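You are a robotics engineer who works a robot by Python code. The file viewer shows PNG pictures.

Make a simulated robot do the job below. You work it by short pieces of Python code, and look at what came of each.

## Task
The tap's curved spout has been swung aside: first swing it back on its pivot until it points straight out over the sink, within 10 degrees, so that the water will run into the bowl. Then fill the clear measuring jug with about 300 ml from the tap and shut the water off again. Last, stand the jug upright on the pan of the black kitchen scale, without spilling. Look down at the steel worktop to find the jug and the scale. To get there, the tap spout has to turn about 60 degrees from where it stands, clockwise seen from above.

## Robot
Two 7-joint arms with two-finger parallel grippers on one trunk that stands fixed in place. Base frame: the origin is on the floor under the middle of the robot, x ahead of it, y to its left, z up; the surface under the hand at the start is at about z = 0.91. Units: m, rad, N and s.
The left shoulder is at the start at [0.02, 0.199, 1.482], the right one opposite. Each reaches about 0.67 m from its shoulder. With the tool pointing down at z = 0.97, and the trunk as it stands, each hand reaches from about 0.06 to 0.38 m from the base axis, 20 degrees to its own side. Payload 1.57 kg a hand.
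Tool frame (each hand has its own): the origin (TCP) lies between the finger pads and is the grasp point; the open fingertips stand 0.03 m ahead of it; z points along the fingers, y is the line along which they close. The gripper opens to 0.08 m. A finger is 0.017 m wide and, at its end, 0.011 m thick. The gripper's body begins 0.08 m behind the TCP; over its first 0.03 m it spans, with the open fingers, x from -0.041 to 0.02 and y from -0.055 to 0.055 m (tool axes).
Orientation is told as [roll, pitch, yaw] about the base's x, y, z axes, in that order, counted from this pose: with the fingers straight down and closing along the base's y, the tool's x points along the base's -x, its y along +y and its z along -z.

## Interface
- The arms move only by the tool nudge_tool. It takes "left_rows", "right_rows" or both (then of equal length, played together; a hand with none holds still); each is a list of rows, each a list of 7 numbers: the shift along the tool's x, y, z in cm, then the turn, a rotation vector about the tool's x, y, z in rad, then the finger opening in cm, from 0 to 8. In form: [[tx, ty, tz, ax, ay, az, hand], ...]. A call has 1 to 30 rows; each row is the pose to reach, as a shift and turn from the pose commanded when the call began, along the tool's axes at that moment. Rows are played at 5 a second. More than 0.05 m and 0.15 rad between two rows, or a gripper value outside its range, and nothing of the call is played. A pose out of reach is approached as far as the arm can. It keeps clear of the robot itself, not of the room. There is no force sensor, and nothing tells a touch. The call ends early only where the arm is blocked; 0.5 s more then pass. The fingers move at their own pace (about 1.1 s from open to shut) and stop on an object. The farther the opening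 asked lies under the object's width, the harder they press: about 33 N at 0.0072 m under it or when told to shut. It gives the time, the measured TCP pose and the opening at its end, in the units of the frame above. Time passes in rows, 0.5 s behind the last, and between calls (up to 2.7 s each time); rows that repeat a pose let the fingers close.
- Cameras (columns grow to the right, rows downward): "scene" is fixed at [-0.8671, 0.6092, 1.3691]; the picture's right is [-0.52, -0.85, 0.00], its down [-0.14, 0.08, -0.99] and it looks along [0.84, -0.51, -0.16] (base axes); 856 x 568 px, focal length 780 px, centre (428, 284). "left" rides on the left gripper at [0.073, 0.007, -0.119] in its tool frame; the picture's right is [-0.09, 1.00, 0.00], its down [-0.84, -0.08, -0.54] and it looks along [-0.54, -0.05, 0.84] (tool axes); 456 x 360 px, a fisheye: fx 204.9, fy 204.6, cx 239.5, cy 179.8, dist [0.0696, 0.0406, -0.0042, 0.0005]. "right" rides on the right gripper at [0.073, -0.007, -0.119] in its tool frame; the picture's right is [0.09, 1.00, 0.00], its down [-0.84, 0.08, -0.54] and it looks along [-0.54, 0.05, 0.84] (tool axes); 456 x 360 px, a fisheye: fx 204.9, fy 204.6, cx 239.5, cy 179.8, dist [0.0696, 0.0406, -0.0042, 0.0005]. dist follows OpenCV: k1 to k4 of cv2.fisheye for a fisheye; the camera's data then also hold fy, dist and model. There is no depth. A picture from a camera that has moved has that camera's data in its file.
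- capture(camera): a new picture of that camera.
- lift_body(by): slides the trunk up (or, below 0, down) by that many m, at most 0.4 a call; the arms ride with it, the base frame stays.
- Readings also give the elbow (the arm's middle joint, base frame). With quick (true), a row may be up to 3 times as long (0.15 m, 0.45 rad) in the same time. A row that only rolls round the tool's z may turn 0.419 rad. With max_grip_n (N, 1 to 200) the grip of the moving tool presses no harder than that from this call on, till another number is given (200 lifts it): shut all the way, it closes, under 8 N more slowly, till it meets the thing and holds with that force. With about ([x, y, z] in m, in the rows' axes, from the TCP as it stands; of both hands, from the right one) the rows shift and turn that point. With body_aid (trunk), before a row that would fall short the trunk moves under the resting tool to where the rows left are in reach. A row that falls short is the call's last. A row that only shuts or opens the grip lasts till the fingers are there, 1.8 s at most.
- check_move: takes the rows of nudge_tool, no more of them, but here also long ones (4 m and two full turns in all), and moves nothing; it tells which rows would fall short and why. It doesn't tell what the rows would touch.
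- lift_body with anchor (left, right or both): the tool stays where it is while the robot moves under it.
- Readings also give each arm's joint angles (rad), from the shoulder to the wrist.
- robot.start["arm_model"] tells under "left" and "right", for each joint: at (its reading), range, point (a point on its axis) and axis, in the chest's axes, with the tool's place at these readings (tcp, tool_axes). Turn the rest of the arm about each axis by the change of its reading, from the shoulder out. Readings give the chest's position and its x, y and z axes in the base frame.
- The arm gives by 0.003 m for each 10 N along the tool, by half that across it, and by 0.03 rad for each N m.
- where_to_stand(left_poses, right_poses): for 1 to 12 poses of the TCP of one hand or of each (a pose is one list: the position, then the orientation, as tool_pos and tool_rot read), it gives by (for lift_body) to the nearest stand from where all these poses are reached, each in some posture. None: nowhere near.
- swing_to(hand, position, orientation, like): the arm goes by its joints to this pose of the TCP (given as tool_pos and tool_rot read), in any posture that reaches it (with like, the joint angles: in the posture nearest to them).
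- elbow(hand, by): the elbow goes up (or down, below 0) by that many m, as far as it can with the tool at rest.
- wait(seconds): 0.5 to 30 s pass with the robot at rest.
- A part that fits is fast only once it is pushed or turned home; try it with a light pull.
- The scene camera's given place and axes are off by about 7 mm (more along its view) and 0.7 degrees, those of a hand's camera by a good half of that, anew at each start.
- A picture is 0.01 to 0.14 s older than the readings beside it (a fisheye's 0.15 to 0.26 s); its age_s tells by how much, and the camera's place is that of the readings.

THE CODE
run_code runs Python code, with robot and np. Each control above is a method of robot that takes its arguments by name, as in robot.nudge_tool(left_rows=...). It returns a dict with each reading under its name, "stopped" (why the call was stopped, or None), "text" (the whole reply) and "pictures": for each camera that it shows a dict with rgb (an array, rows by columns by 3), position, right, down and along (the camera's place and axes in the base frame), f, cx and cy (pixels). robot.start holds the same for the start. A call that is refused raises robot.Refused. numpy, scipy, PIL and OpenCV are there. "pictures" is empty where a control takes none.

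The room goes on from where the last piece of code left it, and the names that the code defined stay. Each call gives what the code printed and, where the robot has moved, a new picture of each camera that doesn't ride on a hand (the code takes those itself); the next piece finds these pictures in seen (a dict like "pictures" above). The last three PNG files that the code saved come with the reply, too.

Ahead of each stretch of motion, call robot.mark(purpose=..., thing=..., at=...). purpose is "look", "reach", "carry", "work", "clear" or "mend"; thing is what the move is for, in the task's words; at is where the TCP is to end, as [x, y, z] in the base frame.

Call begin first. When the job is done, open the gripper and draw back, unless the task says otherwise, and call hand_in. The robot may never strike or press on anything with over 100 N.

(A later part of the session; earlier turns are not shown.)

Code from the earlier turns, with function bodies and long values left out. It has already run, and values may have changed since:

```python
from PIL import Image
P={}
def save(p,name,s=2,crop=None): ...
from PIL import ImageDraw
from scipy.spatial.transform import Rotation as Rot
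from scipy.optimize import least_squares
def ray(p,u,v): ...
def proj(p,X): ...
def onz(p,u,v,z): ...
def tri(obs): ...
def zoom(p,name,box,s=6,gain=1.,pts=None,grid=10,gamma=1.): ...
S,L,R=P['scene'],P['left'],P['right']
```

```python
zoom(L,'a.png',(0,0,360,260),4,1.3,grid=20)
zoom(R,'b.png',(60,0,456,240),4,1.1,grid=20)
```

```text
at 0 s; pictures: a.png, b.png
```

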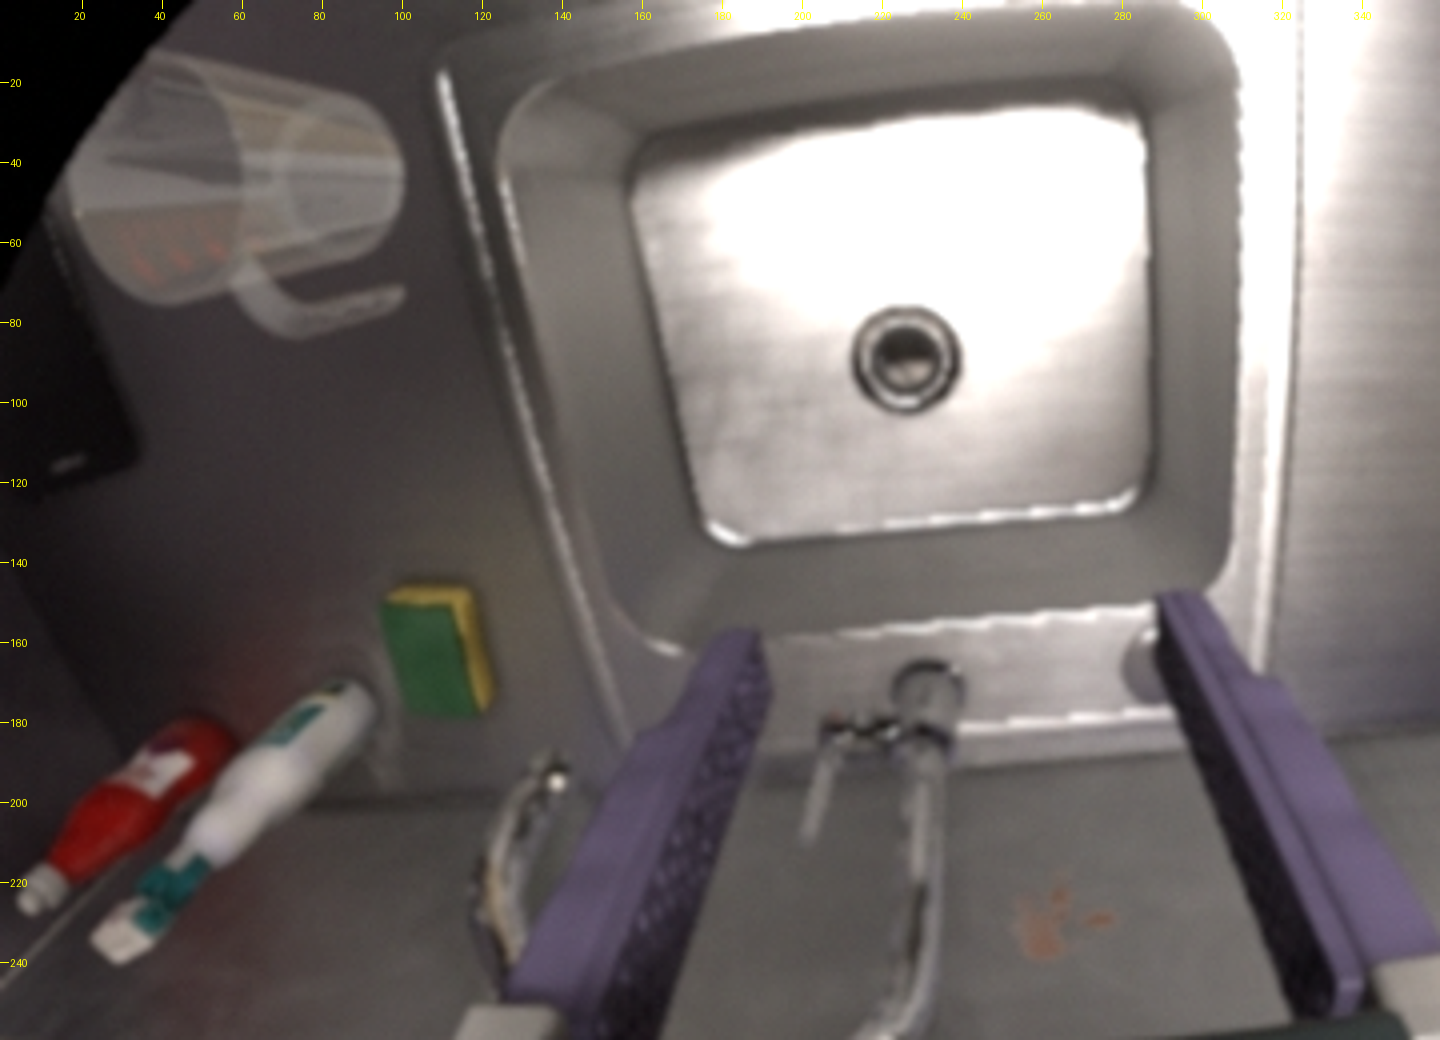

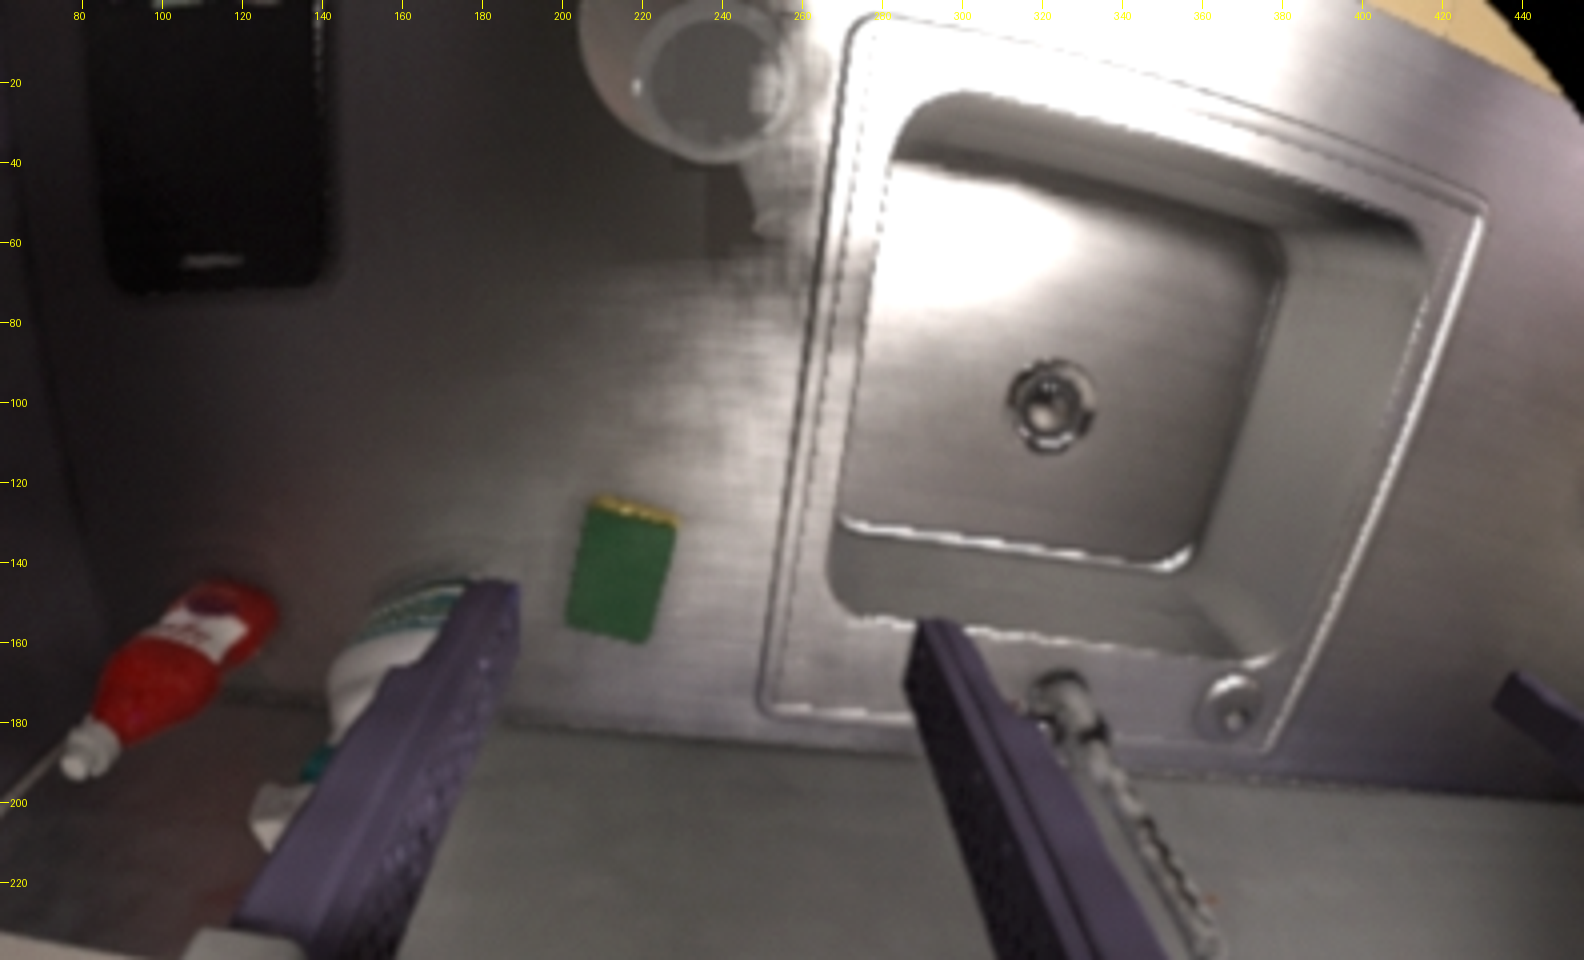

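```python
def toolR(rpy):
    return Rot.from_euler('xyz',rpy).as_matrix()@np.diag([-1.,1,-1])
def toolrpy(Rm):
    return Rot.from_matrix(Rm@np.diag([-1.,1,-1])).as_euler('xyz')
CORR={'scene':np.zeros(6),'left':np.zeros(6),'right':np.zeros(6)}
def corr(p,c):
    Rm=np.stack([p['right'],p['down'],p['along']],1)
    u,_,vt=np.linalg.svd(Rm);Rm=u@vt
    q=dict(p); q['position']=np.array(p['position'])+Rm@c[:3]
    R2=Rm@Rot.from_rotvec(c[3:]).as_matrix()
    q['right'],q['down'],q['along']=R2.T
    return q
PICS={'S':('scene',S),'L':('left',L),'R':('right',R)}
OBS={
'tapbase':{'S':(160.5,423.5),'L':(231.3,172.5),'R':(323.5,173.5)},
'drain':{'L':(226,89.3),'R':(322.3,101)},
'plugtop':{'S':(56.5,429),'R':(368,179.5)},
'plug':{'S':(56.7,440.5),'R':(367,176.5)},
'redtop':{'S':(476.3,276.5),'L':(7.3,225.5),'R':(78.3,191)},
'logo':{'S':(541.7,400.4),'L':(16.5,115.5),'R':(112.5,64.6)},
'jugbase':{'S':(430,461),'L':(84,43.5),'R':(238.5,19.5)},
'stain1':{'S':(90,334),'L':(274,229.3),'R':(362,224.3)},
'stain2':{'S':(111,328),'L':(260,233)},
'sp1':{'S':(349.5,398),'L':(112,151),'R':(228,131)},
'sp2':{'S':(338,385.5),'L':(118.5,178.5),'R':(220.5,160)},
'sp3':{'S':(366,382.5),'L':(101,177),'R':(201,155.5)},
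'levertip':{'S':(193,337),'L':(201,209)},
'reddot':{'S':(194,394.5),'L':(208,179),'R':(313,176)},
'nozzle':{'S':(261.5,313.5),'L':(137,192)},
'handletip':{'S':(382,433),'L':(99,72.7)},
}
st=robot.start
def T(side,r,v): return np.array(r[side+'_tool_pos'])+toolR(r[side+'_tool_rot'])@np.array(v)
KNOWN=[('S',T('left',st,[0,.0455,.03]),(120.5,243.8),1),('S',T('left',st,[0,-.0455,.03]),(184.7,241),1),('S',T('right',st,[0,.0455,.03]),(342,198.5),1),
 ('R',T('left',st,[0,-.0455,.03]),(436,172),2),
 ('L',T('left',st,[.0085,-.04,.03]),(189,157),2),('L',T('left',st,[.0085,.04,.03]),(289.5,147.5),2),
 ('R',T('right',st,[.0085,-.04,.03]),(189,146),2),('R',T('right',st,[.0085,.04,.03]),(290,154.5),2)]
for k,X,uv,s in KNOWN: print(k,proj(PICS[k][1],X)[0],uv)
def BA(verbose=True):
    names=list(OBS); cams=['scene','left','right']
    X0=[tri([(PICS[k][1],*uv) for k,uv in OBS[n].items()])[0] for n in names]
    def f(x):
        C={c:x[6*i:6*i+6] for i,c in enumerate(cams)}
        Q={k:corr(p,C[c]) for k,(c,p) in PICS.items()}
        r=[]
        for c in cams:
            s=1 if c=='scene' else .6
            r+=list(C[c][:3]/(np.array([.004,.004,.007])*s))+list(C[c][3:]/(.008*s))
        for i,n in enumerate(names):
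            for k,uv in OBS[n].items(): r+=list((proj(Q[k],x[18+3*i:21+3*i])[0]-uv)/.8)
        for k,X,uv,s in KNOWN: r+=list((proj(Q[k],X)[0]-uv)/s)
        return np.array(r)
    o=least_squares(f,np.r_[np.zeros(18),np.ravel(X0)],loss='soft_l1')
    for i,c in enumerate(cams): CORR[c]=o.x[6*i:6*i+6]
    Q={k:corr(p,CORR[c]) for k,(c,p) in PICS.items()}
    PT={n:o.x[18+3*i:21+3*i] for i,n in enumerate(names)}
    if verbose:
        print(CORR)
        for n in names: print(n,PT[n],{k:(proj(Q[k],PT[n])[0]-uv).round(1).tolist() for k,uv in OBS[n].items()})
        for k,X,uv,s in KNOWN: print(k,(proj(Q[k],X)[0]-uv).round(1))
    return Q,PT
Q,PT=BA()
```

```text
S [110.5443 232.3486] (120.5, 243.8)
S [175.9421 229.3609] (184.7, 241)
S [337.9873 187.0177] (342, 198.5)
R [438.8392 170.7516] (436, 172)
L [189.4463 151.3213] (189, 157)
L [288.404  143.1121] (289.5, 147.5)
R [191.0596 143.4486] (189, 146)
R [290.0698 151.9025] (290, 154.5)
{'scene': array([-0.0021, -0.0032, -0.0209,  0.0096, -0.002 ,  0.0018]), 'left': array([ 0.0001, -0.0033, -0.0005,  0.0018, -0.0004,  0.0029]), 'right': array([ 0.0007, -0.0014, -0.0019, -0.0032,  0.0049, -0.0027])}
tapbase [0.5269 0.3304 0.9146] {'S': [0.1, -0.0], 'L': [0.3, -0.0], 'R': [-0.1, 0.0]}
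drain [0.3208 0.3299 0.7474] {'L': [-0.0, -0.1], 'R': [-0.0, 0.1]}
plugtop [0.5225 0.5003 0.9362] {'S': [0.2, 0.2], 'R': [0.6, 0.6]}
plug [0.5188 0.502  0.9179] {'S': [-0.0, -0.0], 'R': [-0.1, -0.1]}
redtop [ 0.5102 -0.3482  1.1317] {'S': [-0.5, 0.7], 'L': [-0.7, -0.2], 'R': [-0.4, 0.4]}
logo [ 0.2408 -0.3167  0.9281] {'S': [-0.0, -0.1], 'L': [0.2, -0.4], 'R': [-0.2, 0.2]}
jugbase [0.1232 0.0072 0.9119] {'S': [-0.3, 0.2], 'L': [-0.4, 0.0], 'R': [-0.1, -0.1]}
stain1 [0.5959 0.4287 1.0783] {'S': [0.1, 0.0], 'L': [0.2, 0.3], 'R': [-0.1, -0.4]}
stain2 [0.5954 0.3936 1.0855] {'S': [-0.2, -0.1], 'L': [-0.3, -0.1]}
sp1 [0.4087 0.009  0.9411] {'S': [0.4, 0.1], 'L': [-0.2, 0.0], 'R': [0.8, 0.5]}
sp2 [ 0.4985 -0.0081  0.9409] {'S': [0.1, 0.1], 'L': [-0.1, 0.1], 'R': [0.2, 0.0]}
sp3 [ 0.4874 -0.0656  0.9418] {'S': [0.4, -0.2], 'L': [0.8, 0.2], 'R': [0.2, -0.3]}
levertip [0.5251 0.2658 1.0671] {'S': [-0.1, 0.0], 'L': [-0.1, -0.0]}
reddot [0.5121 0.2719 0.9633] {'S': [0.1, -0.0], 'L': [0.2, 0.0], 'R': [0.0, 0.0]}
nozzle [0.4331 0.166  1.116 ] {'S': [0.6, -0.3], 'L': [0.9, -0.1]}
handletip [0.2046 0.0492 0.9415] {'S': [-0.1, 0.1], 'L': [-0.1, 0.0]}
S [-0.7 -0.2]
S [-1.1 -0.5]
S [ 0.3 -0.2]
R [ 0.3 -0.2]
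L [ 0.4 -1.1]
L [-1.4  0. ]
R [ 0.8 -1.2]
R [-2.2 -1.1]
at 0 s; pictures: none, as the robot has not moved
```

```python
Sq,Lq,Rq=Q['S'],Q['L'],Q['R']
piv=np.array([0.527,0.330,0])
def onplane(p,u,v,P0,n):
    o,d=ray(p,u,v); return o+d*((P0-o)@n)/(d@n)
e=np.array([0.4331,0.166,0])-piv; print(np.linalg.norm(e),np.degrees(np.arctan2(-e[1],-e[0]))); e/=np.linalg.norm(e); n=np.cross(e,[0,0,1])
for uv in [(157.5,380),(153.5,285),(157,265),(170,246),(206,233.7),(235,242),(252,259),(260,280),(261.5,300),(261.5,313.5),(206,228),(206,239.3)]:
    X=onplane(Sq,*uv,piv,n); print(uv,round((X-piv)@e,4),X)
# jug
def circ(c,r,z,n=90):
    t=np.linspace(0,2*np.pi,n,endpoint=False); return np.c_[c[0]+r*np.cos(t),c[1]+r*np.sin(t),np.full(n,z)]
def fitcirc(obs,x0):
    def f(x):
        r=[]
        for p,pts in obs:
            for uv in pts:
                X=onz(p,*uv,x[3]); o=np.array(p['position'])
                uu=proj(p,circ(x[:2],x[2],x[3],2000)); r.append(np.min(np.linalg.norm(uu-uv,axis=1)))
        return r
    o=least_squares(f,x0,diff_step=1e-3); return o.x,np.round(o.fun,1)
print('base',fitcirc([(Sq,[(398.5,462),(403,468),(415,472.5),(430,474),(445,472.5),(457,468),(461.7,462)]),(Lq,[(100.7,44),(98,32),(90,24),(98,56),(90,63)]),(Rq,[(218,20),(222,8),(238,-0.5)])],[.123,.007,.05,.912]))
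print('rim',fitcirc([(Sq,[(400,368),(415,364.5),(430,363.5),(445,365),(458,368),(400,381.5),(412,383.5),(425,384.2)]),(Lq,[(60.5,45),(58,31),(50,19),(58,60),(42,76),(28,69),(19,54),(16,43)]),(Rq,[(204,5),(207,18),(215,29),(225,36.5),(238,40.3)])],[.123,.007,.058,1.05]))
print('scale',[onz(Sq,*uv,0.928) for uv in [(502,406),(566,391.5),(651,423),(579,442.5),(607,426),(580,438),(630,419.5)]])
print([onz(Rq,*uv,0.928) for uv in [(87,74),(141,71),(81,0),(140,0)]])
```

```text
0.18897939041070064 60.20623153103653
(157.5, 380) -0.0016 [0.5278 0.3314 0.9956]
(153.5, 285) 0.0007 [0.5266 0.3294 1.1678]
(157, 265) 0.0087 [0.5227 0.3224 1.2032]
(170, 246) 0.033 [0.5106 0.3013 1.2365]
(206, 233.7) 0.0964 [0.4791 0.2463 1.2577]
(235, 242) 0.1461 [0.4544 0.2032 1.243 ]
(252, 259) 0.1746 [0.4402 0.1785 1.2129]
(260, 280) 0.1873 [0.4339 0.1675 1.1755]
(261.5, 300) 0.1887 [0.4332 0.1662 1.1398]
(261.5, 313.5) 0.1879 [0.4336 0.167  1.1154]
(206, 228) 0.0969 [0.4789 0.2459 1.2677]
(206, 239.3) 0.096 [0.4793 0.2467 1.2479]
base (array([0.1236, 0.007 , 0.0494, 0.9106]), array([0. , 0.4, 0.2, 0. , 0. , 0. , 0.8, 0. , 0.3, 0.4, 0.3, 0.1, 0.2,
       0.6, 0.5]))
rim (array([0.1244, 0.0063, 0.0589, 1.054 ]), array([0. , 0.4, 0.6, 0. , 0.5, 1. , 0.4, 0.1, 0.4, 0. , 0.5, 1. , 0.4,
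       0.3, 0.3, 0.6, 0.5, 0.3, 0.9, 0.1, 1.2]))
scale [array([ 0.2523, -0.2307,  0.928 ]), array([ 0.2615, -0.3961,  0.928 ]), array([ 0.0369, -0.3942,  0.928 ]), array([ 0.0298, -0.2207,  0.928 ]), array([ 0.0656, -0.3174,  0.928 ]), array([ 0.0449, -0.2366,  0.928 ]), array([ 0.0699, -0.3769,  0.928 ])]
[array([ 0.2617, -0.4022,  0.928 ]), array([ 0.2592, -0.2337,  0.928 ]), array([ 0.0688, -0.3981,  0.928 ]), array([ 0.0849, -0.2317,  0.928 ])]
at 0 s; pictures: none, as the robot has not moved
```

```python
J0=np.array([0.124,0.007,0.911]); ha=np.radians(27.8)
eh=np.array([np.cos(ha),np.sin(ha),0]); nh=np.cross([0,0,1],eh)
for nm,uv in dict(tip=(100.5,72.5),out1=(96,77.5),out2=(85,81),out3=(74,84.3),out4=(66,81.5),out5=(60,76),top=(57,71),in1=(97,70.8),in2=(85,73.3),in3=(76,75.5),in4=(70,72.5),in5=(67,69)).items():
    X=onplane(Lq,*uv,J0,nh); print('L',nm,round((X-J0)@eh,4),round(X[2],4))
for uv in [(382,434.5),(382,420),(381,380),(386,370.5)]:
    X=onplane(Sq,*uv,J0,nh); print('S',uv,round((X-J0)@eh,4),round(X[2],4))
# handle tangential extent from R
for uv in [(247.5,57),(258,60),(244,41),(255,38)]:
    X=onz(Rq,*uv,1.035); print('R',uv,round((X-J0)@eh,4),round((X-J0)@nh,4))
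# marks on far wall
def oncone(p,u,v,J,far=True,off=0):
    o,d=ray(p,u,v)
    ts=np.linspace(0.02,1.6,16000); X=o+ts[:,None]*d
    g=np.hypot(X[:,0]-J[0],X[:,1]-J[1])-(0.0494+off+(X[:,2]-J[2])*(0.0095/0.143))
    i=np.where(np.diff(np.sign(g)))[0]
    return X[i[-1] if far else i[0]]
for uv in [(455,442.5),(454,432),(455,423),(455,413.7),(455,405),(455,397),(456,389),(456,381.3),(444,430),(444,412),(445,394.5),(443,378.5)]:
    X=oncone(Sq,*uv,J0); print(uv,round(X[2]-J0[2],4),round(np.degrees(np.arctan2(X[1]-J0[1],X[0]-J0[0]))))
zoom(S,'a.png',(160,0,856,240),2,1.5,grid=40,pts=proj(Sq,np.r_[circ([0,0],.14,1.40,40),circ([0,0],.02,1.27,10)]))
```

```text
L tip 0.0913 0.9353
L out1 0.1022 0.9652
L out2 0.1047 1.0079
L out3 0.106 1.0443
L out4 0.0957 1.058
L out5 0.0809 1.0614
L top 0.0686 1.0588
L in1 0.085 0.943
L in2 0.0859 0.9892
L in3 0.0871 1.0202
L in4 0.0773 1.0297
L in5 0.0678 1.03
S (382, 434.5) 0.0906 0.9392
S (382, 420) 0.0903 0.9639
S (381, 380) 0.0914 1.0311
S (386, 370.5) 0.0814 1.0483
R (247.5, 57) 0.0922 -0.0178
R (258, 60) 0.1051 -0.0006
R (244, 41) 0.0609 -0.0127
R (255, 38) 0.0633 0.0091
(455, 442.5) 0.0205 -86
(454, 432) 0.0369 -81
(455, 423) 0.0521 -83
(455, 413.7) 0.0672 -81
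(455, 405) 0.0813 -80
(455, 397) 0.0943 -79
(456, 389) 0.1077 -81
(456, 381.3) 0.1201 -80
(444, 430) 0.0358 -59
(444, 412) 0.0657 -58
(445, 394.5) 0.0948 -58
(443, 378.5) 0.1207 -54
at 0 s; pictures: a.png
```

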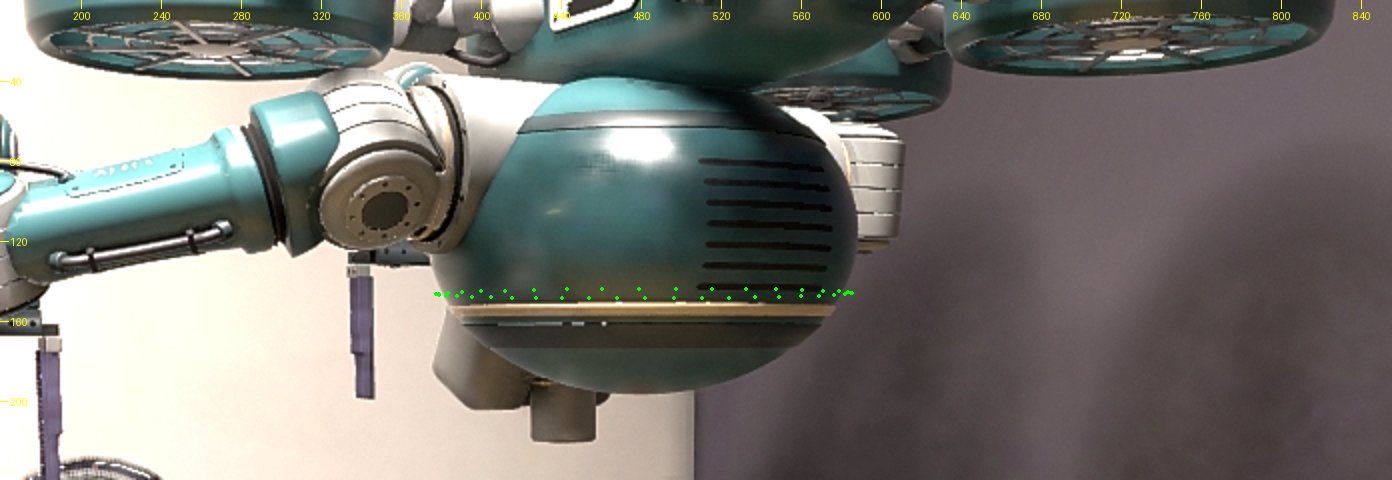

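```python
AM=robot.start['arm_model']
def fk(side,q,chz=1.4824,full=False):
    m=AM[side]; Rm=np.eye(3); t=np.zeros(3); pts=[];axs=[]
    for i in range(7):
        a=np.array(m['axis'][i]);a/=np.linalg.norm(a);p=np.array(m['point'][i])
        pts.append(Rm@p+t); axs.append(Rm@a)
        Ri=Rot.from_rotvec(a*(q[i]-m['at'][i])).as_matrix()
        t=t+Rm@(p-Ri@p); Rm=Rm@Ri
    off=np.array([0,0,chz])
    X=Rm@np.array(m['tcp'])+t+off; Rt=Rm@np.array(m['tool_axes']).T
    return (X,Rt,np.array(pts)+off,np.array(axs)) if full else (X,Rt)
def ik(side,X,Rt,chz,q0,w=0.01):
    rg=np.array(AM[side]['range']); q=np.clip(np.array(q0,float),rg[:,0]+.02,rg[:,1]-.02)
    for it in range(120):
        x,r,pts,axs=fk(side,q,chz,True)
        e=np.r_[X-x,.2*Rot.from_matrix(Rt@r.T).as_rotvec()]
        if np.linalg.norm(e)<2e-4: break
        J=np.vstack([np.cross(axs,x-pts).T,.2*axs.T])
        free=np.ones(7)
        for k in range(3):
            Jf=J*free
            dq=Jf.T@np.linalg.solve(Jf@Jf.T+1e-4*np.eye(6),e)
            bad=((q+dq<rg[:,0]+.02)&(q<=rg[:,0]+.021))|((q+dq>rg[:,1]-.02)&(q>=rg[:,1]-.021))
            if not bad.any(): break
            free[bad]=0
        dq*=min(1,.3/max(np.abs(dq).max(),1e-9))
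        q=np.clip(q+dq,rg[:,0]+.02,rg[:,1]-.02)
    return q,np.linalg.norm(e)
def frame(z,x):
    z=np.array(z,float);z/=np.linalg.norm(z);x=np.array(x,float);x-=z*(x@z);x/=np.linalg.norm(x)
    return np.stack([x,np.cross(z,x),z],1)
def jugpose(J,haz,tilt,opt,r=0.081,h=0.09):
    e=np.array([np.cos(haz),np.sin(haz),0]); z=-e*np.sin(tilt)-np.array([0,0,1])*np.cos(tilt)
    return np.array(J)+e*r+[0,0,h],frame(z,e if opt=='B' else -e)
def pose6(X,Rm): return list(map(float,np.r_[X,toolrpy(Rm)]))
qR=np.array(st['right_joint angles']);qL=np.array(st['left_joint angles'])
print(fk('right',qR,full=True)[2])
for opt in 'AB':
  for tl in [25,30,35,40]:
    X,Rm=jugpose(J0,ha,np.radians(tl),opt)
    X2,R2=jugpose([.335,.325,.9],np.radians(-121),np.radians(tl),opt)
    X3,R3=jugpose([.165,-.313,.928],np.radians(90),np.radians(tl),opt)
    out=[]
    for ps in ([pose6(X,Rm)],[pose6(X2,R2)]):
        r=robot.where_to_stand(right_poses=ps); out.append(r['text'].replace('\n',' ')[:150])
    print(opt,tl,out)
```

```text
[[ 0.02   -0.1378  1.4824]
 [ 0.02   -0.1989  1.4824]
 [ 0.0915 -0.2027  1.4866]
 [ 0.2594 -0.1861  1.5034]
 [ 0.2882 -0.1194  1.5233]
 [ 0.294   0.0254  1.5626]
 [ 0.294   0.0255  1.5076]]
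A 25 ['by: -0.3', 'by: None']
A 30 ['by: -0.3', 'by: None']
A 35 ['by: -0.3', 'by: None']
A 40 ['by: -0.3', 'by: -0.3']
B 25 ['by: -0.3', 'by: None']
B 30 ['by: -0.3', 'by: None']
B 35 ['by: -0.3', 'by: None']
B 40 ['by: -0.3', 'by: -0.3']
at 0 s; pictures: scene
```

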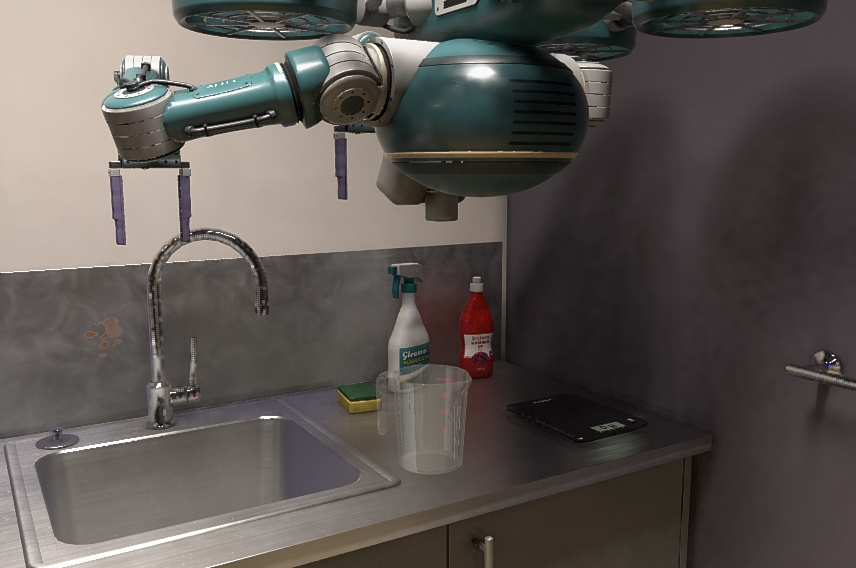

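```python
for q4 in [0.035,0.1,0.2,0.3,0.4,0.5,0.7,1.0]:
    q=qR.copy();q[3]=q4;_,_,pts,_=fk('right',q,full=True);print(q4,np.linalg.norm(pts[5]-pts[1]))
rng=np.random.default_rng(0)
def sols(side,X,Rm,chz,n=25):
    rg=np.array(AM[side]['range']);out=[]
    for i in range(n):
        q,e=ik(side,X,Rm,chz,rng.uniform(rg[:,0],rg[:,1]))
        if e<5e-4: out.append(q)
    return out
for tl in [30,35,40]:
  for dz in [-.12,-.16,-.2]:
    chz=1.4824+dz
    X,Rm=jugpose(J0,ha,np.radians(tl),'B'); W=X-.21*Rm[:,2]
    X2,R2=jugpose([.33,.318,.945],np.radians(-121),np.radians(tl),'B'); W2=X2-.21*R2[:,2]
    sh=np.array([.02,-.199,chz])
    s=sols('right',X,Rm,chz,8)
    print(tl,dz,W,round(np.linalg.norm(W-sh),3),round(np.linalg.norm(W2-sh),3),[q.round(2).tolist() for q in s[:3]])
```

```text
0.035 0.46083751232730447
0.1 0.4620329761700921
0.2 0.46292051050708055
0.3 0.462652796043445
0.4 0.4612305050774799
0.5 0.45865720946245364
0.7 0.4500863319079689
1.0 0.428852010598225
30 -0.12 [0.2885 0.0937 1.1829] 0.436 0.441 []
30 -0.16 [0.2885 0.0937 1.1829] 0.421 0.43 [[1.15, -0.25, -1.65, 1.09, -1.55, 1.74, 0.9]]
30 -0.2 [0.2885 0.0937 1.1829] 0.41 0.422 [[1.26, -0.22, -1.62, 1.2, 1.71, -1.78, -2.16], [1.06, -0.24, -1.37, 1.2, 1.42, -1.99, -2.16], [1.62, -0.33, -2.1, 1.2, -0.88, 1.42, 0.83]]
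35 -0.12 [0.3022 0.101  1.173 ] 0.453 0.43 []
35 -0.16 [0.3022 0.101  1.173 ] 0.438 0.418 []
35 -0.2 [0.3022 0.101  1.173 ] 0.426 0.408 [[1.33, -0.3, -1.77, 1.03, -1.24, 1.75, 0.87], [1.17, -0.29, -1.53, 1.03, -1.51, 1.91, 0.91], [1.56, -0.38, -2.12, 1.03, -0.83, 1.53, 0.75]]
40 -0.12 [0.3151 0.1077 1.1619] 0.47 0.421 []
40 -0.16 [0.3151 0.1077 1.1619] 0.455 0.407 []
40 -0.2 [0.3151 0.1077 1.1619] 0.442 0.396 []
at 0 s; pictures: none, as the robot has not moved
```

```python
def avg(c,n=6):
    ps=[robot.capture(camera=c)['pictures'][c] for i in range(n)]
    p=dict(ps[0]); p['rgb']=np.mean([q['rgb'] for q in ps],0); return corr(p,CORR[c])
Ra=avg('right',3);Sa=avg('scene',3)
hp=np.array([J0+eh*r+nh*t+[0,0,0.135] for r in np.arange(.06,.101,.01) for t in(-.01,.01)])
zoom(Ra,'a.png',(200,0,290,80),12,1.0,pts=proj(Ra,hp),gamma=1.3)
zoom(Sa,'b.png',(365,360,415,440),14,1.8,gamma=1.5)
zoom(Sa,'c.png',(140,325,215,435),10,1.5)
```

```text
at 0 s; pictures: a.png, b.png, c.png
```

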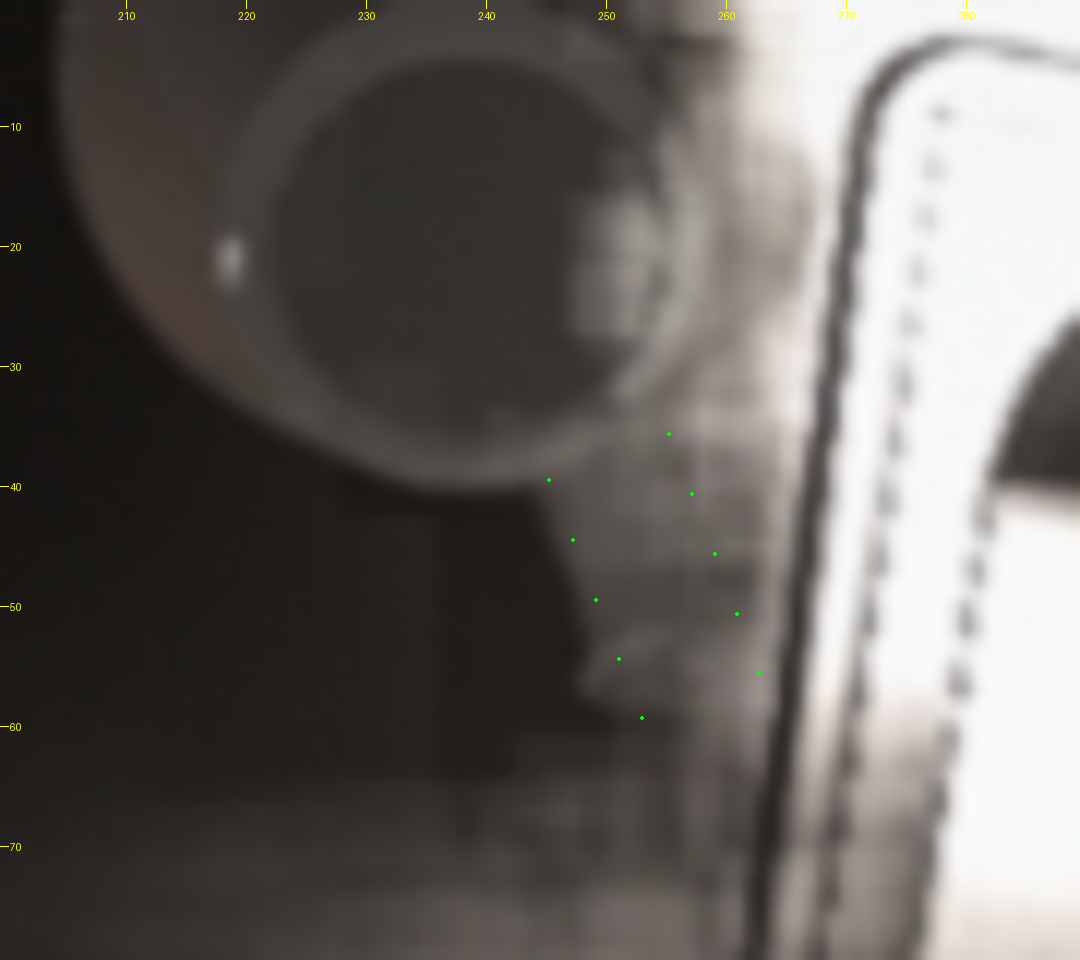

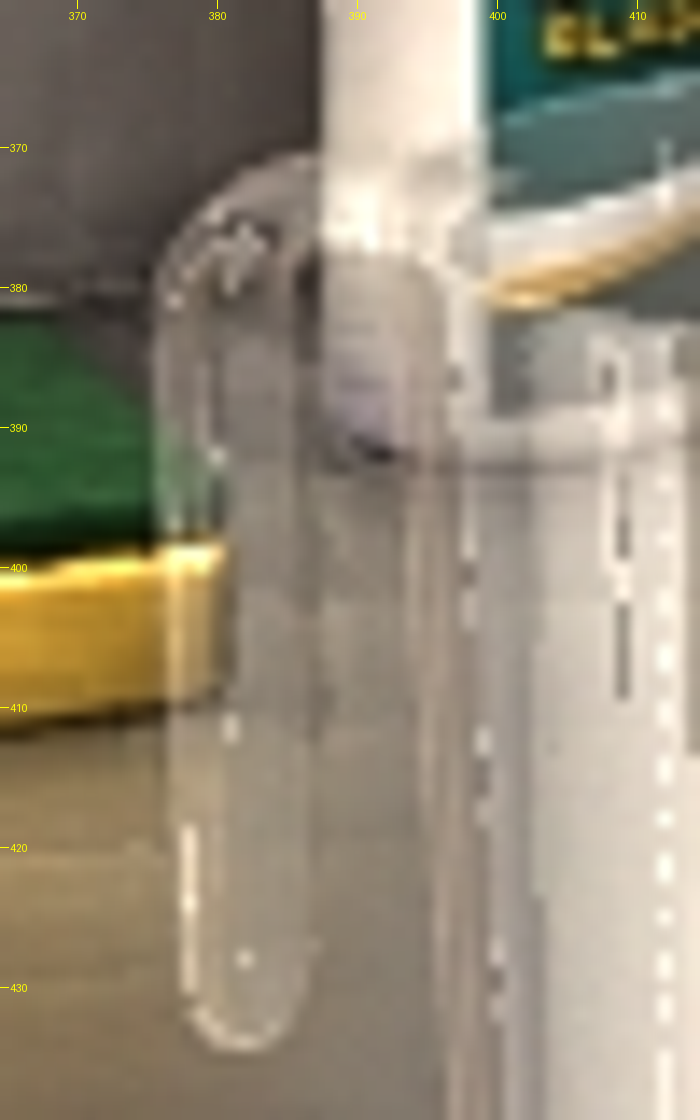

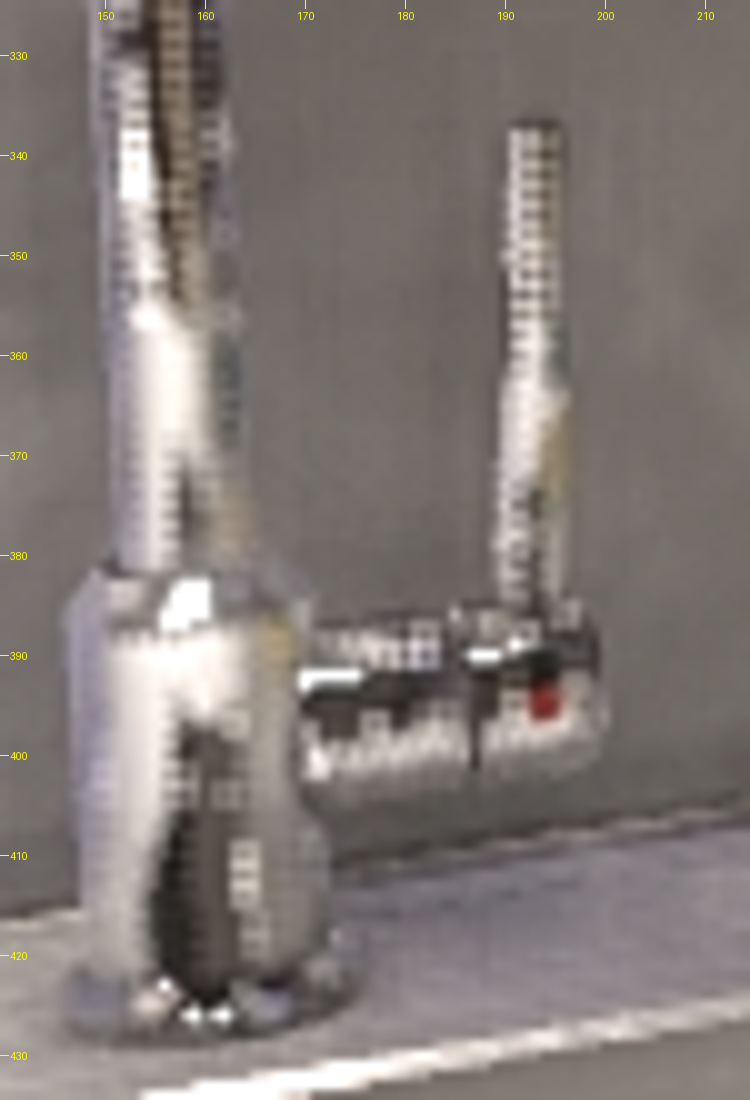

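```python
print('wall',onz(Sq,711,435,.912),onz(Sq,503,361,.912),onz(Rq,65,40,.912),onz(Rq,72,100,.912),'front',onz(Sq,210,566,.912))
print('bowl',[onz(Sq,*uv,.914).round(3) for uv in [(160,436),(45,500),(200,521),(325,443)]])
print('spray',tri([(Sq,408,287),(Lq,44,218)]))
def side_pose(J,az,tilt,past=0.0,r=0.094,h=0.095):
    # az: tool azimuth; handle is at az-90deg from the jug centre; bar centre lies 'past' ahead of the TCP
    e=np.array([np.sin(az),-np.cos(az),0]); f=np.array([np.cos(az),np.sin(az),0])
    z=f*np.sin(tilt)-np.array([0,0,1])*np.cos(tilt)
    return np.array(J)+e*r+[0,0,h]-z*past,frame(z,[0,0,1])
def margin(side,q):
    rg=np.array(AM[side]['range']); return np.minimum(q-rg[:,0],rg[:,1]-q)
def best(side,X,Rm,chz,n=12):
    s=sols(side,X,Rm,chz,n)
    if not s: return None
    q=max(s,key=lambda q:margin(side,q).min()); return q.round(2).tolist(),fk(side,q,chz,True)[2][3].round(2).tolist()
for tl in [55,65,75]:
  for dz in [-.1,-.2]:
    X,Rm=side_pose(J0,ha+np.pi/2,np.radians(tl),.008)
    print('pick',tl,dz,(X-.21*Rm[:,2]).round(3),best('right',X,Rm,1.4824+dz))
  for dz in [-.2,-.25,-.3]:
    for az in [45,55]:
      X,Rm=side_pose([.335,.32,.95],np.radians(az),np.radians(tl),.008)
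      print(' fill',tl,dz,az,(X-.21*Rm[:,2]).round(3),best('right',X,Rm,1.4824+dz,6))
```

```text
wall [-0.0296 -0.4705  0.912 ] [ 0.575  -0.4742  0.912 ] [ 0.1628 -0.4768  0.912 ] [ 0.338  -0.4876  0.912 ] front [-0.0212  0.3969  0.912 ]
bowl [array([0.461, 0.346, 0.914]), array([0.277, 0.543, 0.914]), array([0.098, 0.376, 0.914]), array([0.28 , 0.117, 0.914])]
spray (array([ 0.4931, -0.1631,  1.1223]), [array([-1.6,  2.6]), array([-2.2,  1.1])])
pick 55 -0.1 [ 0.29  -0.107  1.131] ([0.83, 0.44, -1.58, 1.44, -1.14, 0.83, -1.55], [0.19, -0.28, 1.23])
pick 55 -0.2 [ 0.29  -0.107  1.131] ([0.77, 0.53, -1.2, 1.82, -1.42, 1.1, -1.1], [0.18, -0.3, 1.13])
 fill 55 -0.2 45 [0.275 0.127 1.17 ] None
 fill 55 -0.2 55 [0.31 0.12 1.17] None
 fill 55 -0.25 45 [0.275 0.127 1.17 ] ([1.14, -0.38, -1.34, 1.11, -2.72, 0.96, 0.77], [0.22, -0.09, 1.15])
 fill 55 -0.25 55 [0.31 0.12 1.17] ([1.44, -0.38, -1.69, 0.93, -2.18, 0.58, 0.69], [0.23, -0.09, 1.2])
 fill 55 -0.3 45 [0.275 0.127 1.17 ] ([1.75, -0.38, -1.83, 1.15, -2.18, 0.73, 1.2], [0.23, -0.09, 1.21])
 fill 55 -0.3 55 [0.31 0.12 1.17] ([1.43, -0.37, -1.42, 0.98, -2.23, 0.78, 0.53], [0.23, -0.09, 1.16])
pick 65 -0.1 [ 0.299 -0.124  1.098] ([0.33, 0.2, -0.7, 1.23, -1.62, 1.41, -1.71], [0.12, -0.23, 1.16])
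pick 65 -0.2 [ 0.299 -0.124  1.098] ([0.92, 0.59, -1.48, 1.7, -0.98, 0.89, -1.47], [0.19, -0.31, 1.16])
 fill 65 -0.2 45 [0.262 0.114 1.137] None
 fill 65 -0.2 55 [0.299 0.104 1.137] ([1.02, -0.34, -1.45, 0.91, 0.35, -0.44, -2.44], [0.21, -0.1, 1.17])
 fill 65 -0.25 45 [0.262 0.114 1.137] ([1.6, -0.38, -2.04, 1.23, 0.37, -0.7, -1.4], [0.23, -0.09, 1.23])
 fill 65 -0.25 55 [0.299 0.104 1.137] ([0.95, -0.35, -1.15, 1.07, 0.38, -0.67, -2.75], [0.2, -0.1, 1.11])
 fill 65 -0.3 45 [0.262 0.114 1.137] ([1.21, -0.3, -1.38, 1.3, -2.84, 0.95, 0.96], [0.23, -0.1, 1.11])
 fill 65 -0.3 55 [0.299 0.104 1.137] ([0.99, -0.38, -1.02, 1.15, -2.74, 0.83, 0.31], [0.21, -0.09, 1.08])
pick 75 -0.1 [ 0.305 -0.135  1.062] ([0.67, 0.3, -1.45, 0.95, 2.42, -1.17, 1.03], [0.17, -0.25, 1.2])
pick 75 -0.2 [ 0.305 -0.135  1.062] ([1.16, 0.52, -1.94, 1.55, -0.25, 0.83, -2.08], [0.22, -0.3, 1.19])
 fill 75 -0.2 45 [0.253 0.105 1.101] ([1.27, -0.38, -2.09, 1.06, -0.22, -0.73, -1.13], [0.22, -0.09, 1.21])
 fill 75 -0.2 55 [0.291 0.094 1.101] ([1.19, -0.34, -1.94, 0.89, 2.67, 0.38, 2.02], [0.22, -0.1, 1.19])
 fill 75 -0.25 45 [0.253 0.105 1.101] ([1.24, -0.27, -1.78, 1.25, -0.11, -0.77, -1.54], [0.23, -0.11, 1.15])
 fill 75 -0.25 55 [0.291 0.094 1.101] None
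 fill 75 -0.3 45 [0.253 0.105 1.101] ([1.76, -0.38, -2.12, 1.36, 0.17, -0.79, -1.06], [0.23, -0.09, 1.21])
 fill 75 -0.3 55 [0.291 0.094 1.101] None
at 0 s; pictures: none, as the robot has not moved
```

```python
CMD={s:(np.array(st[s+'_tool_pos']),toolR(st[s+'_tool_rot'])) for s in('left','right')}
def row(base,X,Rm,g):
    X0,R0=base
    return [float(v) for v in np.r_[100*R0.T@(X-X0),Rot.from_matrix(R0.T@Rm).as_rotvec(),g]]
def lever_pose(tilt,az,xaxis=None,P=(0.526,0.267,1.05)):
    z=np.array([np.cos(az)*np.sin(tilt),np.sin(az)*np.sin(tilt),-np.cos(tilt)])
    return np.array(P),frame(z,[0,0,1] if xaxis is None else xaxis)
def up(p,d): return p[0]+[0,0,d],p[1]
import time
for tl in [65,75]:
  for d in [.2,.25,.3]:
    for az in [45,55]:
        tau=np.radians(tl)
        pk=side_pose(J0,ha+np.pi/2,tau,.008); mid=side_pose([.26,.17,.95],np.radians(75),tau,.008); fl=side_pose([.335,.32,.95],np.radians(az),tau,.008)
        away=(np.array([.35,.45,1.3]),CMD['left'][1])
        rr=[row(CMD['right'],*up(p,d),2) for p in(pk,mid,fl)]
        lr=[row(CMD['left'],*away,2)]*3
        r=robot.check_move(left_rows=lr,right_rows=rr)
        print(tl,d,az,r['text'][:400])
```

```text
65 0.2 45 right hand would fall short: row 3 (row 3: joint 5 at its end (1 is at the shoulder); short by 0.043 m and 0.209 rad; another posture of the arm reaches the last pose; with body_aid the robot looks for a place from which the rows are in reach)
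65 0.2 55 right hand would fall short: row 3 (row 3: the arm would meet the robot's body; short by 0.021 m and 0.052 rad; another posture of the arm reaches the last pose; with body_aid the robot looks for a place from which the rows are in reach)
65 0.25 45 every row is in reach
65 0.25 55 right hand would fall short: row 3 (row 3: the arm would meet the robot's body; short by 0.015 m and 0.035 rad; another posture of the arm reaches the last pose; with body_aid the robot looks for a place from which the rows are in reach)
65 0.3 45 right hand would fall short: row 1 (row 1: the arm would meet the robot's body; short by 0.005 m and 0.07 rad; another posture of the arm reaches the last pose; with body_aid the robot looks for a place from which the rows are in reach)
65 0.3 55 right hand would fall short: row 1 (row 1: the arm would meet the robot's body; short by 0.005 m and 0.07 rad; another posture of the arm reaches the last pose; with body_aid the robot looks for a place from which the rows are in reach)
75 0.2 45 right hand would fall short: row 3 (row 3: the arm would meet the robot's body; short by 0.039 m and 0.192 rad; another posture of the arm reaches the last pose; with body_aid the robot looks for a place from which the rows are in reach)
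75 0.2 55 right hand would fall short: row 3 (row 3: the arm would meet the robot's body; short by 0.021 m and 0.052 rad; another posture of the arm reaches the last pose; with body_aid the robot looks for a place from which the rows are in reach)
75 0.25 45 right hand would fall short: row 3 (row 3: the arm would meet the robot's body; short by 0.044 m and 0.209 rad; another posture of the arm reaches the last pose; with body_aid the robot looks for a place from which the rows are in reach)
75 0.25 55 right hand would fall short: row 3 (row 3: the arm would meet the robot's body; short by 0.017 m and 0.052 rad; another posture of the arm reaches the last pose; with body_aid the robot looks for a place from which the rows are in reach)
75 0.3 45 right hand would fall short: row 3 (row 3: joint 5 at its end (1 is at the shoulder); short by 0.044 m and 0.209 rad; another posture of the arm reaches the last pose; with body_aid the robot looks for a place from which the rows are in reach)
75 0.3 55 right hand would fall short: row 3 (row 3: joint 5 at its end (1 is at the shoulder); short by 0.011 m and 0.035 rad; another posture of the arm reaches the last pose; with body_aid the robot looks for a place from which the rows are in reach)
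at 0 s; pictures: scene
```

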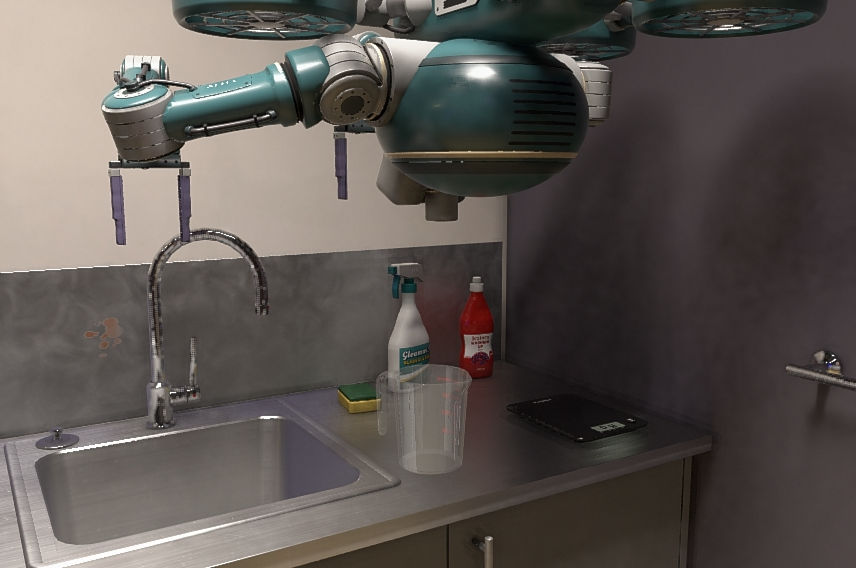

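```python
def left_lever(tilt=22,az=0,cam='fwd',P=(0.526,0.267,1.055),roll=0):
    tilt=np.radians(tilt);az=np.radians(az)
    z=np.array([np.cos(az)*np.sin(tilt),np.sin(az)*np.sin(tilt),-np.cos(tilt)])
    return np.array(P),frame(z,[1,0,0] if cam=='fwd' else [-1,0,0])
def short(t):
    t=t.replace('; with body_aid the robot looks for a place from which the rows are in reach','').replace('; another posture of the arm reaches the last pose',' [other]').replace('would fall short','')
    return t[:220]
t0=time.time()
for tl in [55,62,70]:
  for d in [.22,.26,.30]:
    res=[]
    for az in [44,50,56]:
        tau=np.radians(tl)
        pk=side_pose(J0,ha+np.pi/2,tau,.01); mid=side_pose([.25,.14,.94],np.radians(85),tau,.01); fl=side_pose([.333,.305,.945],np.radians(az),tau,.01)
        away=(np.array([.35,.45,1.3]),CMD['left'][1])
        rr=[row(CMD['right'],*p,2) for p in(up(pk,.15),up(mid,.15),up(mid,d),up(fl,d))]
        lr=[row(CMD['left'],*away,2)]*4
        r=robot.check_move(left_rows=lr,right_rows=rr)
        print(tl,d,az,short(r['text']))
print(time.time()-t0, r.keys())
```

```text
55 0.22 44 right hand : row 4 (row 4: the arm would meet the robot's body; short by 0.007 m and 0.052 rad [other])
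55 0.22 50 right hand : row 4 (row 4: the arm would meet the robot's body; short by 0.003 m and 0.017 rad [other])
55 0.22 56 every row is in reach
55 0.26 44 every row is in reach
55 0.26 50 every row is in reach
55 0.26 56 every row is in reach
55 0.3 44 every row is in reach
55 0.3 50 every row is in reach
55 0.3 56 every row is in reach
62 0.22 44 right hand : row 4 (row 4: joint 5 at its end (1 is at the shoulder); short by 0.026 m and 0.157 rad [other])
62 0.22 50 every row is in reach
62 0.22 56 right hand : row 4 (row 4: the arm would meet the robot's body; short by 0.005 m and 0.017 rad [other])
62 0.26 44 every row is in reach
62 0.26 50 every row is in reach
62 0.26 56 every row is in reach
62 0.3 44 every row is in reach
62 0.3 50 every row is in reach
62 0.3 56 every row is in reach
70 0.22 44 right hand : row 4 (row 4: joint 5 at its end (1 is at the shoulder); short by 0.036 m and 0.244 rad [other])
70 0.22 50 right hand : row 4 (row 4: the arm would meet the robot's body; short by 0.022 m and 0.105 rad [other])
70 0.22 56 right hand : row 4 (row 4: the arm would meet the robot's body; short by 0.004 m and 0.017 rad [other])
70 0.26 44 right hand : row 4 (row 4: joint 5 at its end (1 is at the shoulder); short by 0.036 m and 0.227 rad [other])
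70 0.26 50 right hand : row 4 (row 4: joint 5 at its end (1 is at the shoulder); short by 0.022 m and 0.105 rad [other])
70 0.26 56 every row is in reach
70 0.3 44 right hand : row 4 (row 4: joint 5 at its end (1 is at the shoulder); short by 0.027 m and 0.192 rad [other])
70 0.3 50 every row is in reach
70 0.3 56 every row is in reach
4.044936418533325 dict_keys(['stopped', 'text', 'every row is in reach', 'pictures'])
at 0 s; pictures: scene
```

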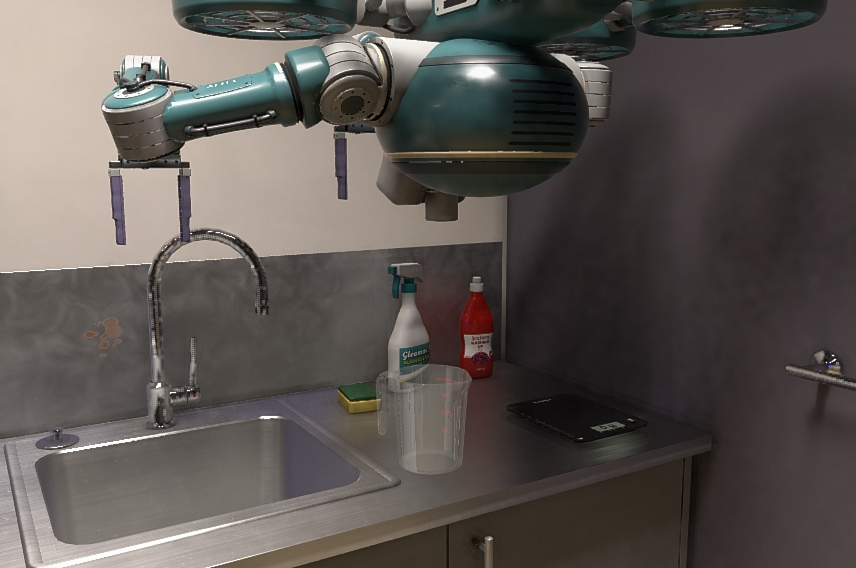

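```python
HUB=np.array([0.527,0.277,0.965])
def rot_about(p,c,rv):
    Rr=Rot.from_rotvec(rv).as_matrix(); return c+Rr@(p[0]-c),Rr@p[1]
for tl,jz,d in [(58,.945,.28),(58,.92,.30),(62,.92,.30),(62,.90,.32),(62,.88,.33)]:
  for lt in [20,28]:
    az=53;tau=np.radians(tl)
    pk=side_pose(J0,ha+np.pi/2,tau,.01); mid=side_pose([.25,.14,.94],np.radians(85),tau,.01); fl=side_pose([.333,.305,jz],np.radians(az),tau,.01)
    away=(np.array([.37,.42,1.5]),CMD['left'][1])
    lv=left_lever(lt,0,'back')
    seq=[up((lv[0]+[-.03,0,.08],lv[1]),d),up(lv,d),up(rot_about(lv,HUB,[.13,0,0]),d),up(rot_about(lv,HUB,[.26,0,0]),d),up(rot_about(lv,HUB,[.4,0,0]),d)]
    rr=[row(CMD['right'],*p,2) for p in(up(pk,.15),up(mid,.15),up(mid,d),up(fl,d))]; rr+=[rr[-1]]*len(seq)
    lr=[row(CMD['left'],*away,2)]*4+[row(CMD['left'],*p,2) for p in seq]
    r=robot.check_move(left_rows=lr,right_rows=rr)
    print(tl,jz,d,lt,short(r['text']))
```

```text
58 0.945 0.28 20 left hand : row 1, 2, 3, 4, 5, 9 (row 1: the arm would meet the robot's body; short by 0.127 m and 0.0 rad [other])
58 0.945 0.28 28 left hand : row 1, 2, 3, 4, 5, 9 (row 1: the arm would meet the robot's body; short by 0.127 m and 0.0 rad [other])
58 0.92 0.3 20 left hand : row 1, 2, 3, 4, 5, 6, 9 (row 1: the arm would meet the robot's body; short by 0.127 m and 0.0 rad [other])
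58 0.92 0.3 28 left hand : row 1, 2, 3, 4, 5 (row 1: the arm would meet the robot's body; short by 0.127 m and 0.0 rad [other])
62 0.92 0.3 20 left hand : row 1, 2, 3, 4, 5, 6 (row 1: the arm would meet the robot's body; short by 0.127 m and 0.0 rad [other])
62 0.92 0.3 28 left hand : row 1, 2, 3, 4, 5 (row 1: the arm would meet the robot's body; short by 0.127 m and 0.0 rad [other])
62 0.9 0.32 20 left hand : row 1, 2, 3, 4, 5, 6 (row 1: the arm would meet the robot's body; short by 0.127 m and 0.0 rad [other])
62 0.9 0.32 28 left hand : row 1, 2, 3, 4, 5 (row 1: the arm would meet the robot's body; short by 0.127 m and 0.0 rad [other])
62 0.88 0.33 20 left hand : row 1, 2, 3, 4, 5, 6 (row 1: the arm would meet the robot's body; short by 0.127 m and 0.0 rad [other])
62 0.88 0.33 28 left hand : row 1, 2, 3, 4, 5 (row 1: the arm would meet the robot's body; short by 0.127 m and 0.0 rad [other])
at 0 s; pictures: scene
```

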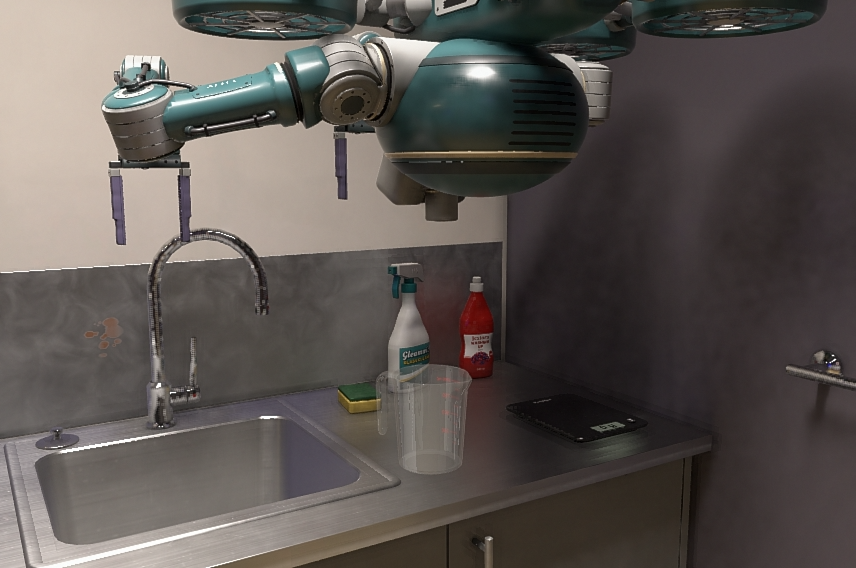

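```python
def chk(l=None,r=None,g=2):
    kw={}
    n=max(len(l or []),len(r or []))
    if l: kw['left_rows']=[row(CMD['left'],*p,g) for p in l+[l[-1]]*(n-len(l))]
    if r: kw['right_rows']=[row(CMD['right'],*p,g) for p in r+[r[-1]]*(n-len(r))]
    return short(robot.check_move(**kw)['text'])
raway=[(np.array([.3,-.15,1.25]),CMD['right'][1])]
def left_lever(tilt=22,az=0,cam='back',P=(0.526,0.267,1.055)):
    tilt=np.radians(tilt);az=np.radians(az);f=np.array([np.cos(az),np.sin(az),0])
    z=f*np.sin(tilt)-np.array([0,0,np.cos(tilt)])
    return np.array(P),frame(z,f if cam=='fwd' else -f)
for d in [.26,.30,.34]:
  for lt in [25,32,40]:
    for az in [0,25]:
      lv=left_lever(lt,az)
      pre=(lv[0]-.05*lv[1][:,2],lv[1])
      print(d,lt,az,chk([up(p,d) for p in [lv,rot_about(lv,HUB,[.26,0,0]),lv,pre]],raway))
```

```text
0.26 25 0 every row is in reach
0.26 25 25 every row is in reach
0.26 32 0 every row is in reach
0.26 32 25 every row is in reach
0.26 40 0 every row is in reach
0.26 40 25 every row is in reach
0.3 25 0 every row is in reach
0.3 25 25 every row is in reach
0.3 32 0 every row is in reach
0.3 32 25 every row is in reach
0.3 40 0 every row is in reach
0.3 40 25 every row is in reach
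0.34 25 0 left hand : row 4 (row 4: the arm would meet the robot's body; short by 0.01 m and 0.0 rad [other])
0.34 25 25 left hand : row 4 (row 4: the arm would meet the robot's body; short by 0.037 m and 0.0 rad [other])
0.34 32 0 every row is in reach
0.34 32 25 every row is in reach
0.34 40 0 every row is in reach
0.34 40 25 every row is in reach
at 0 s; pictures: scene
```

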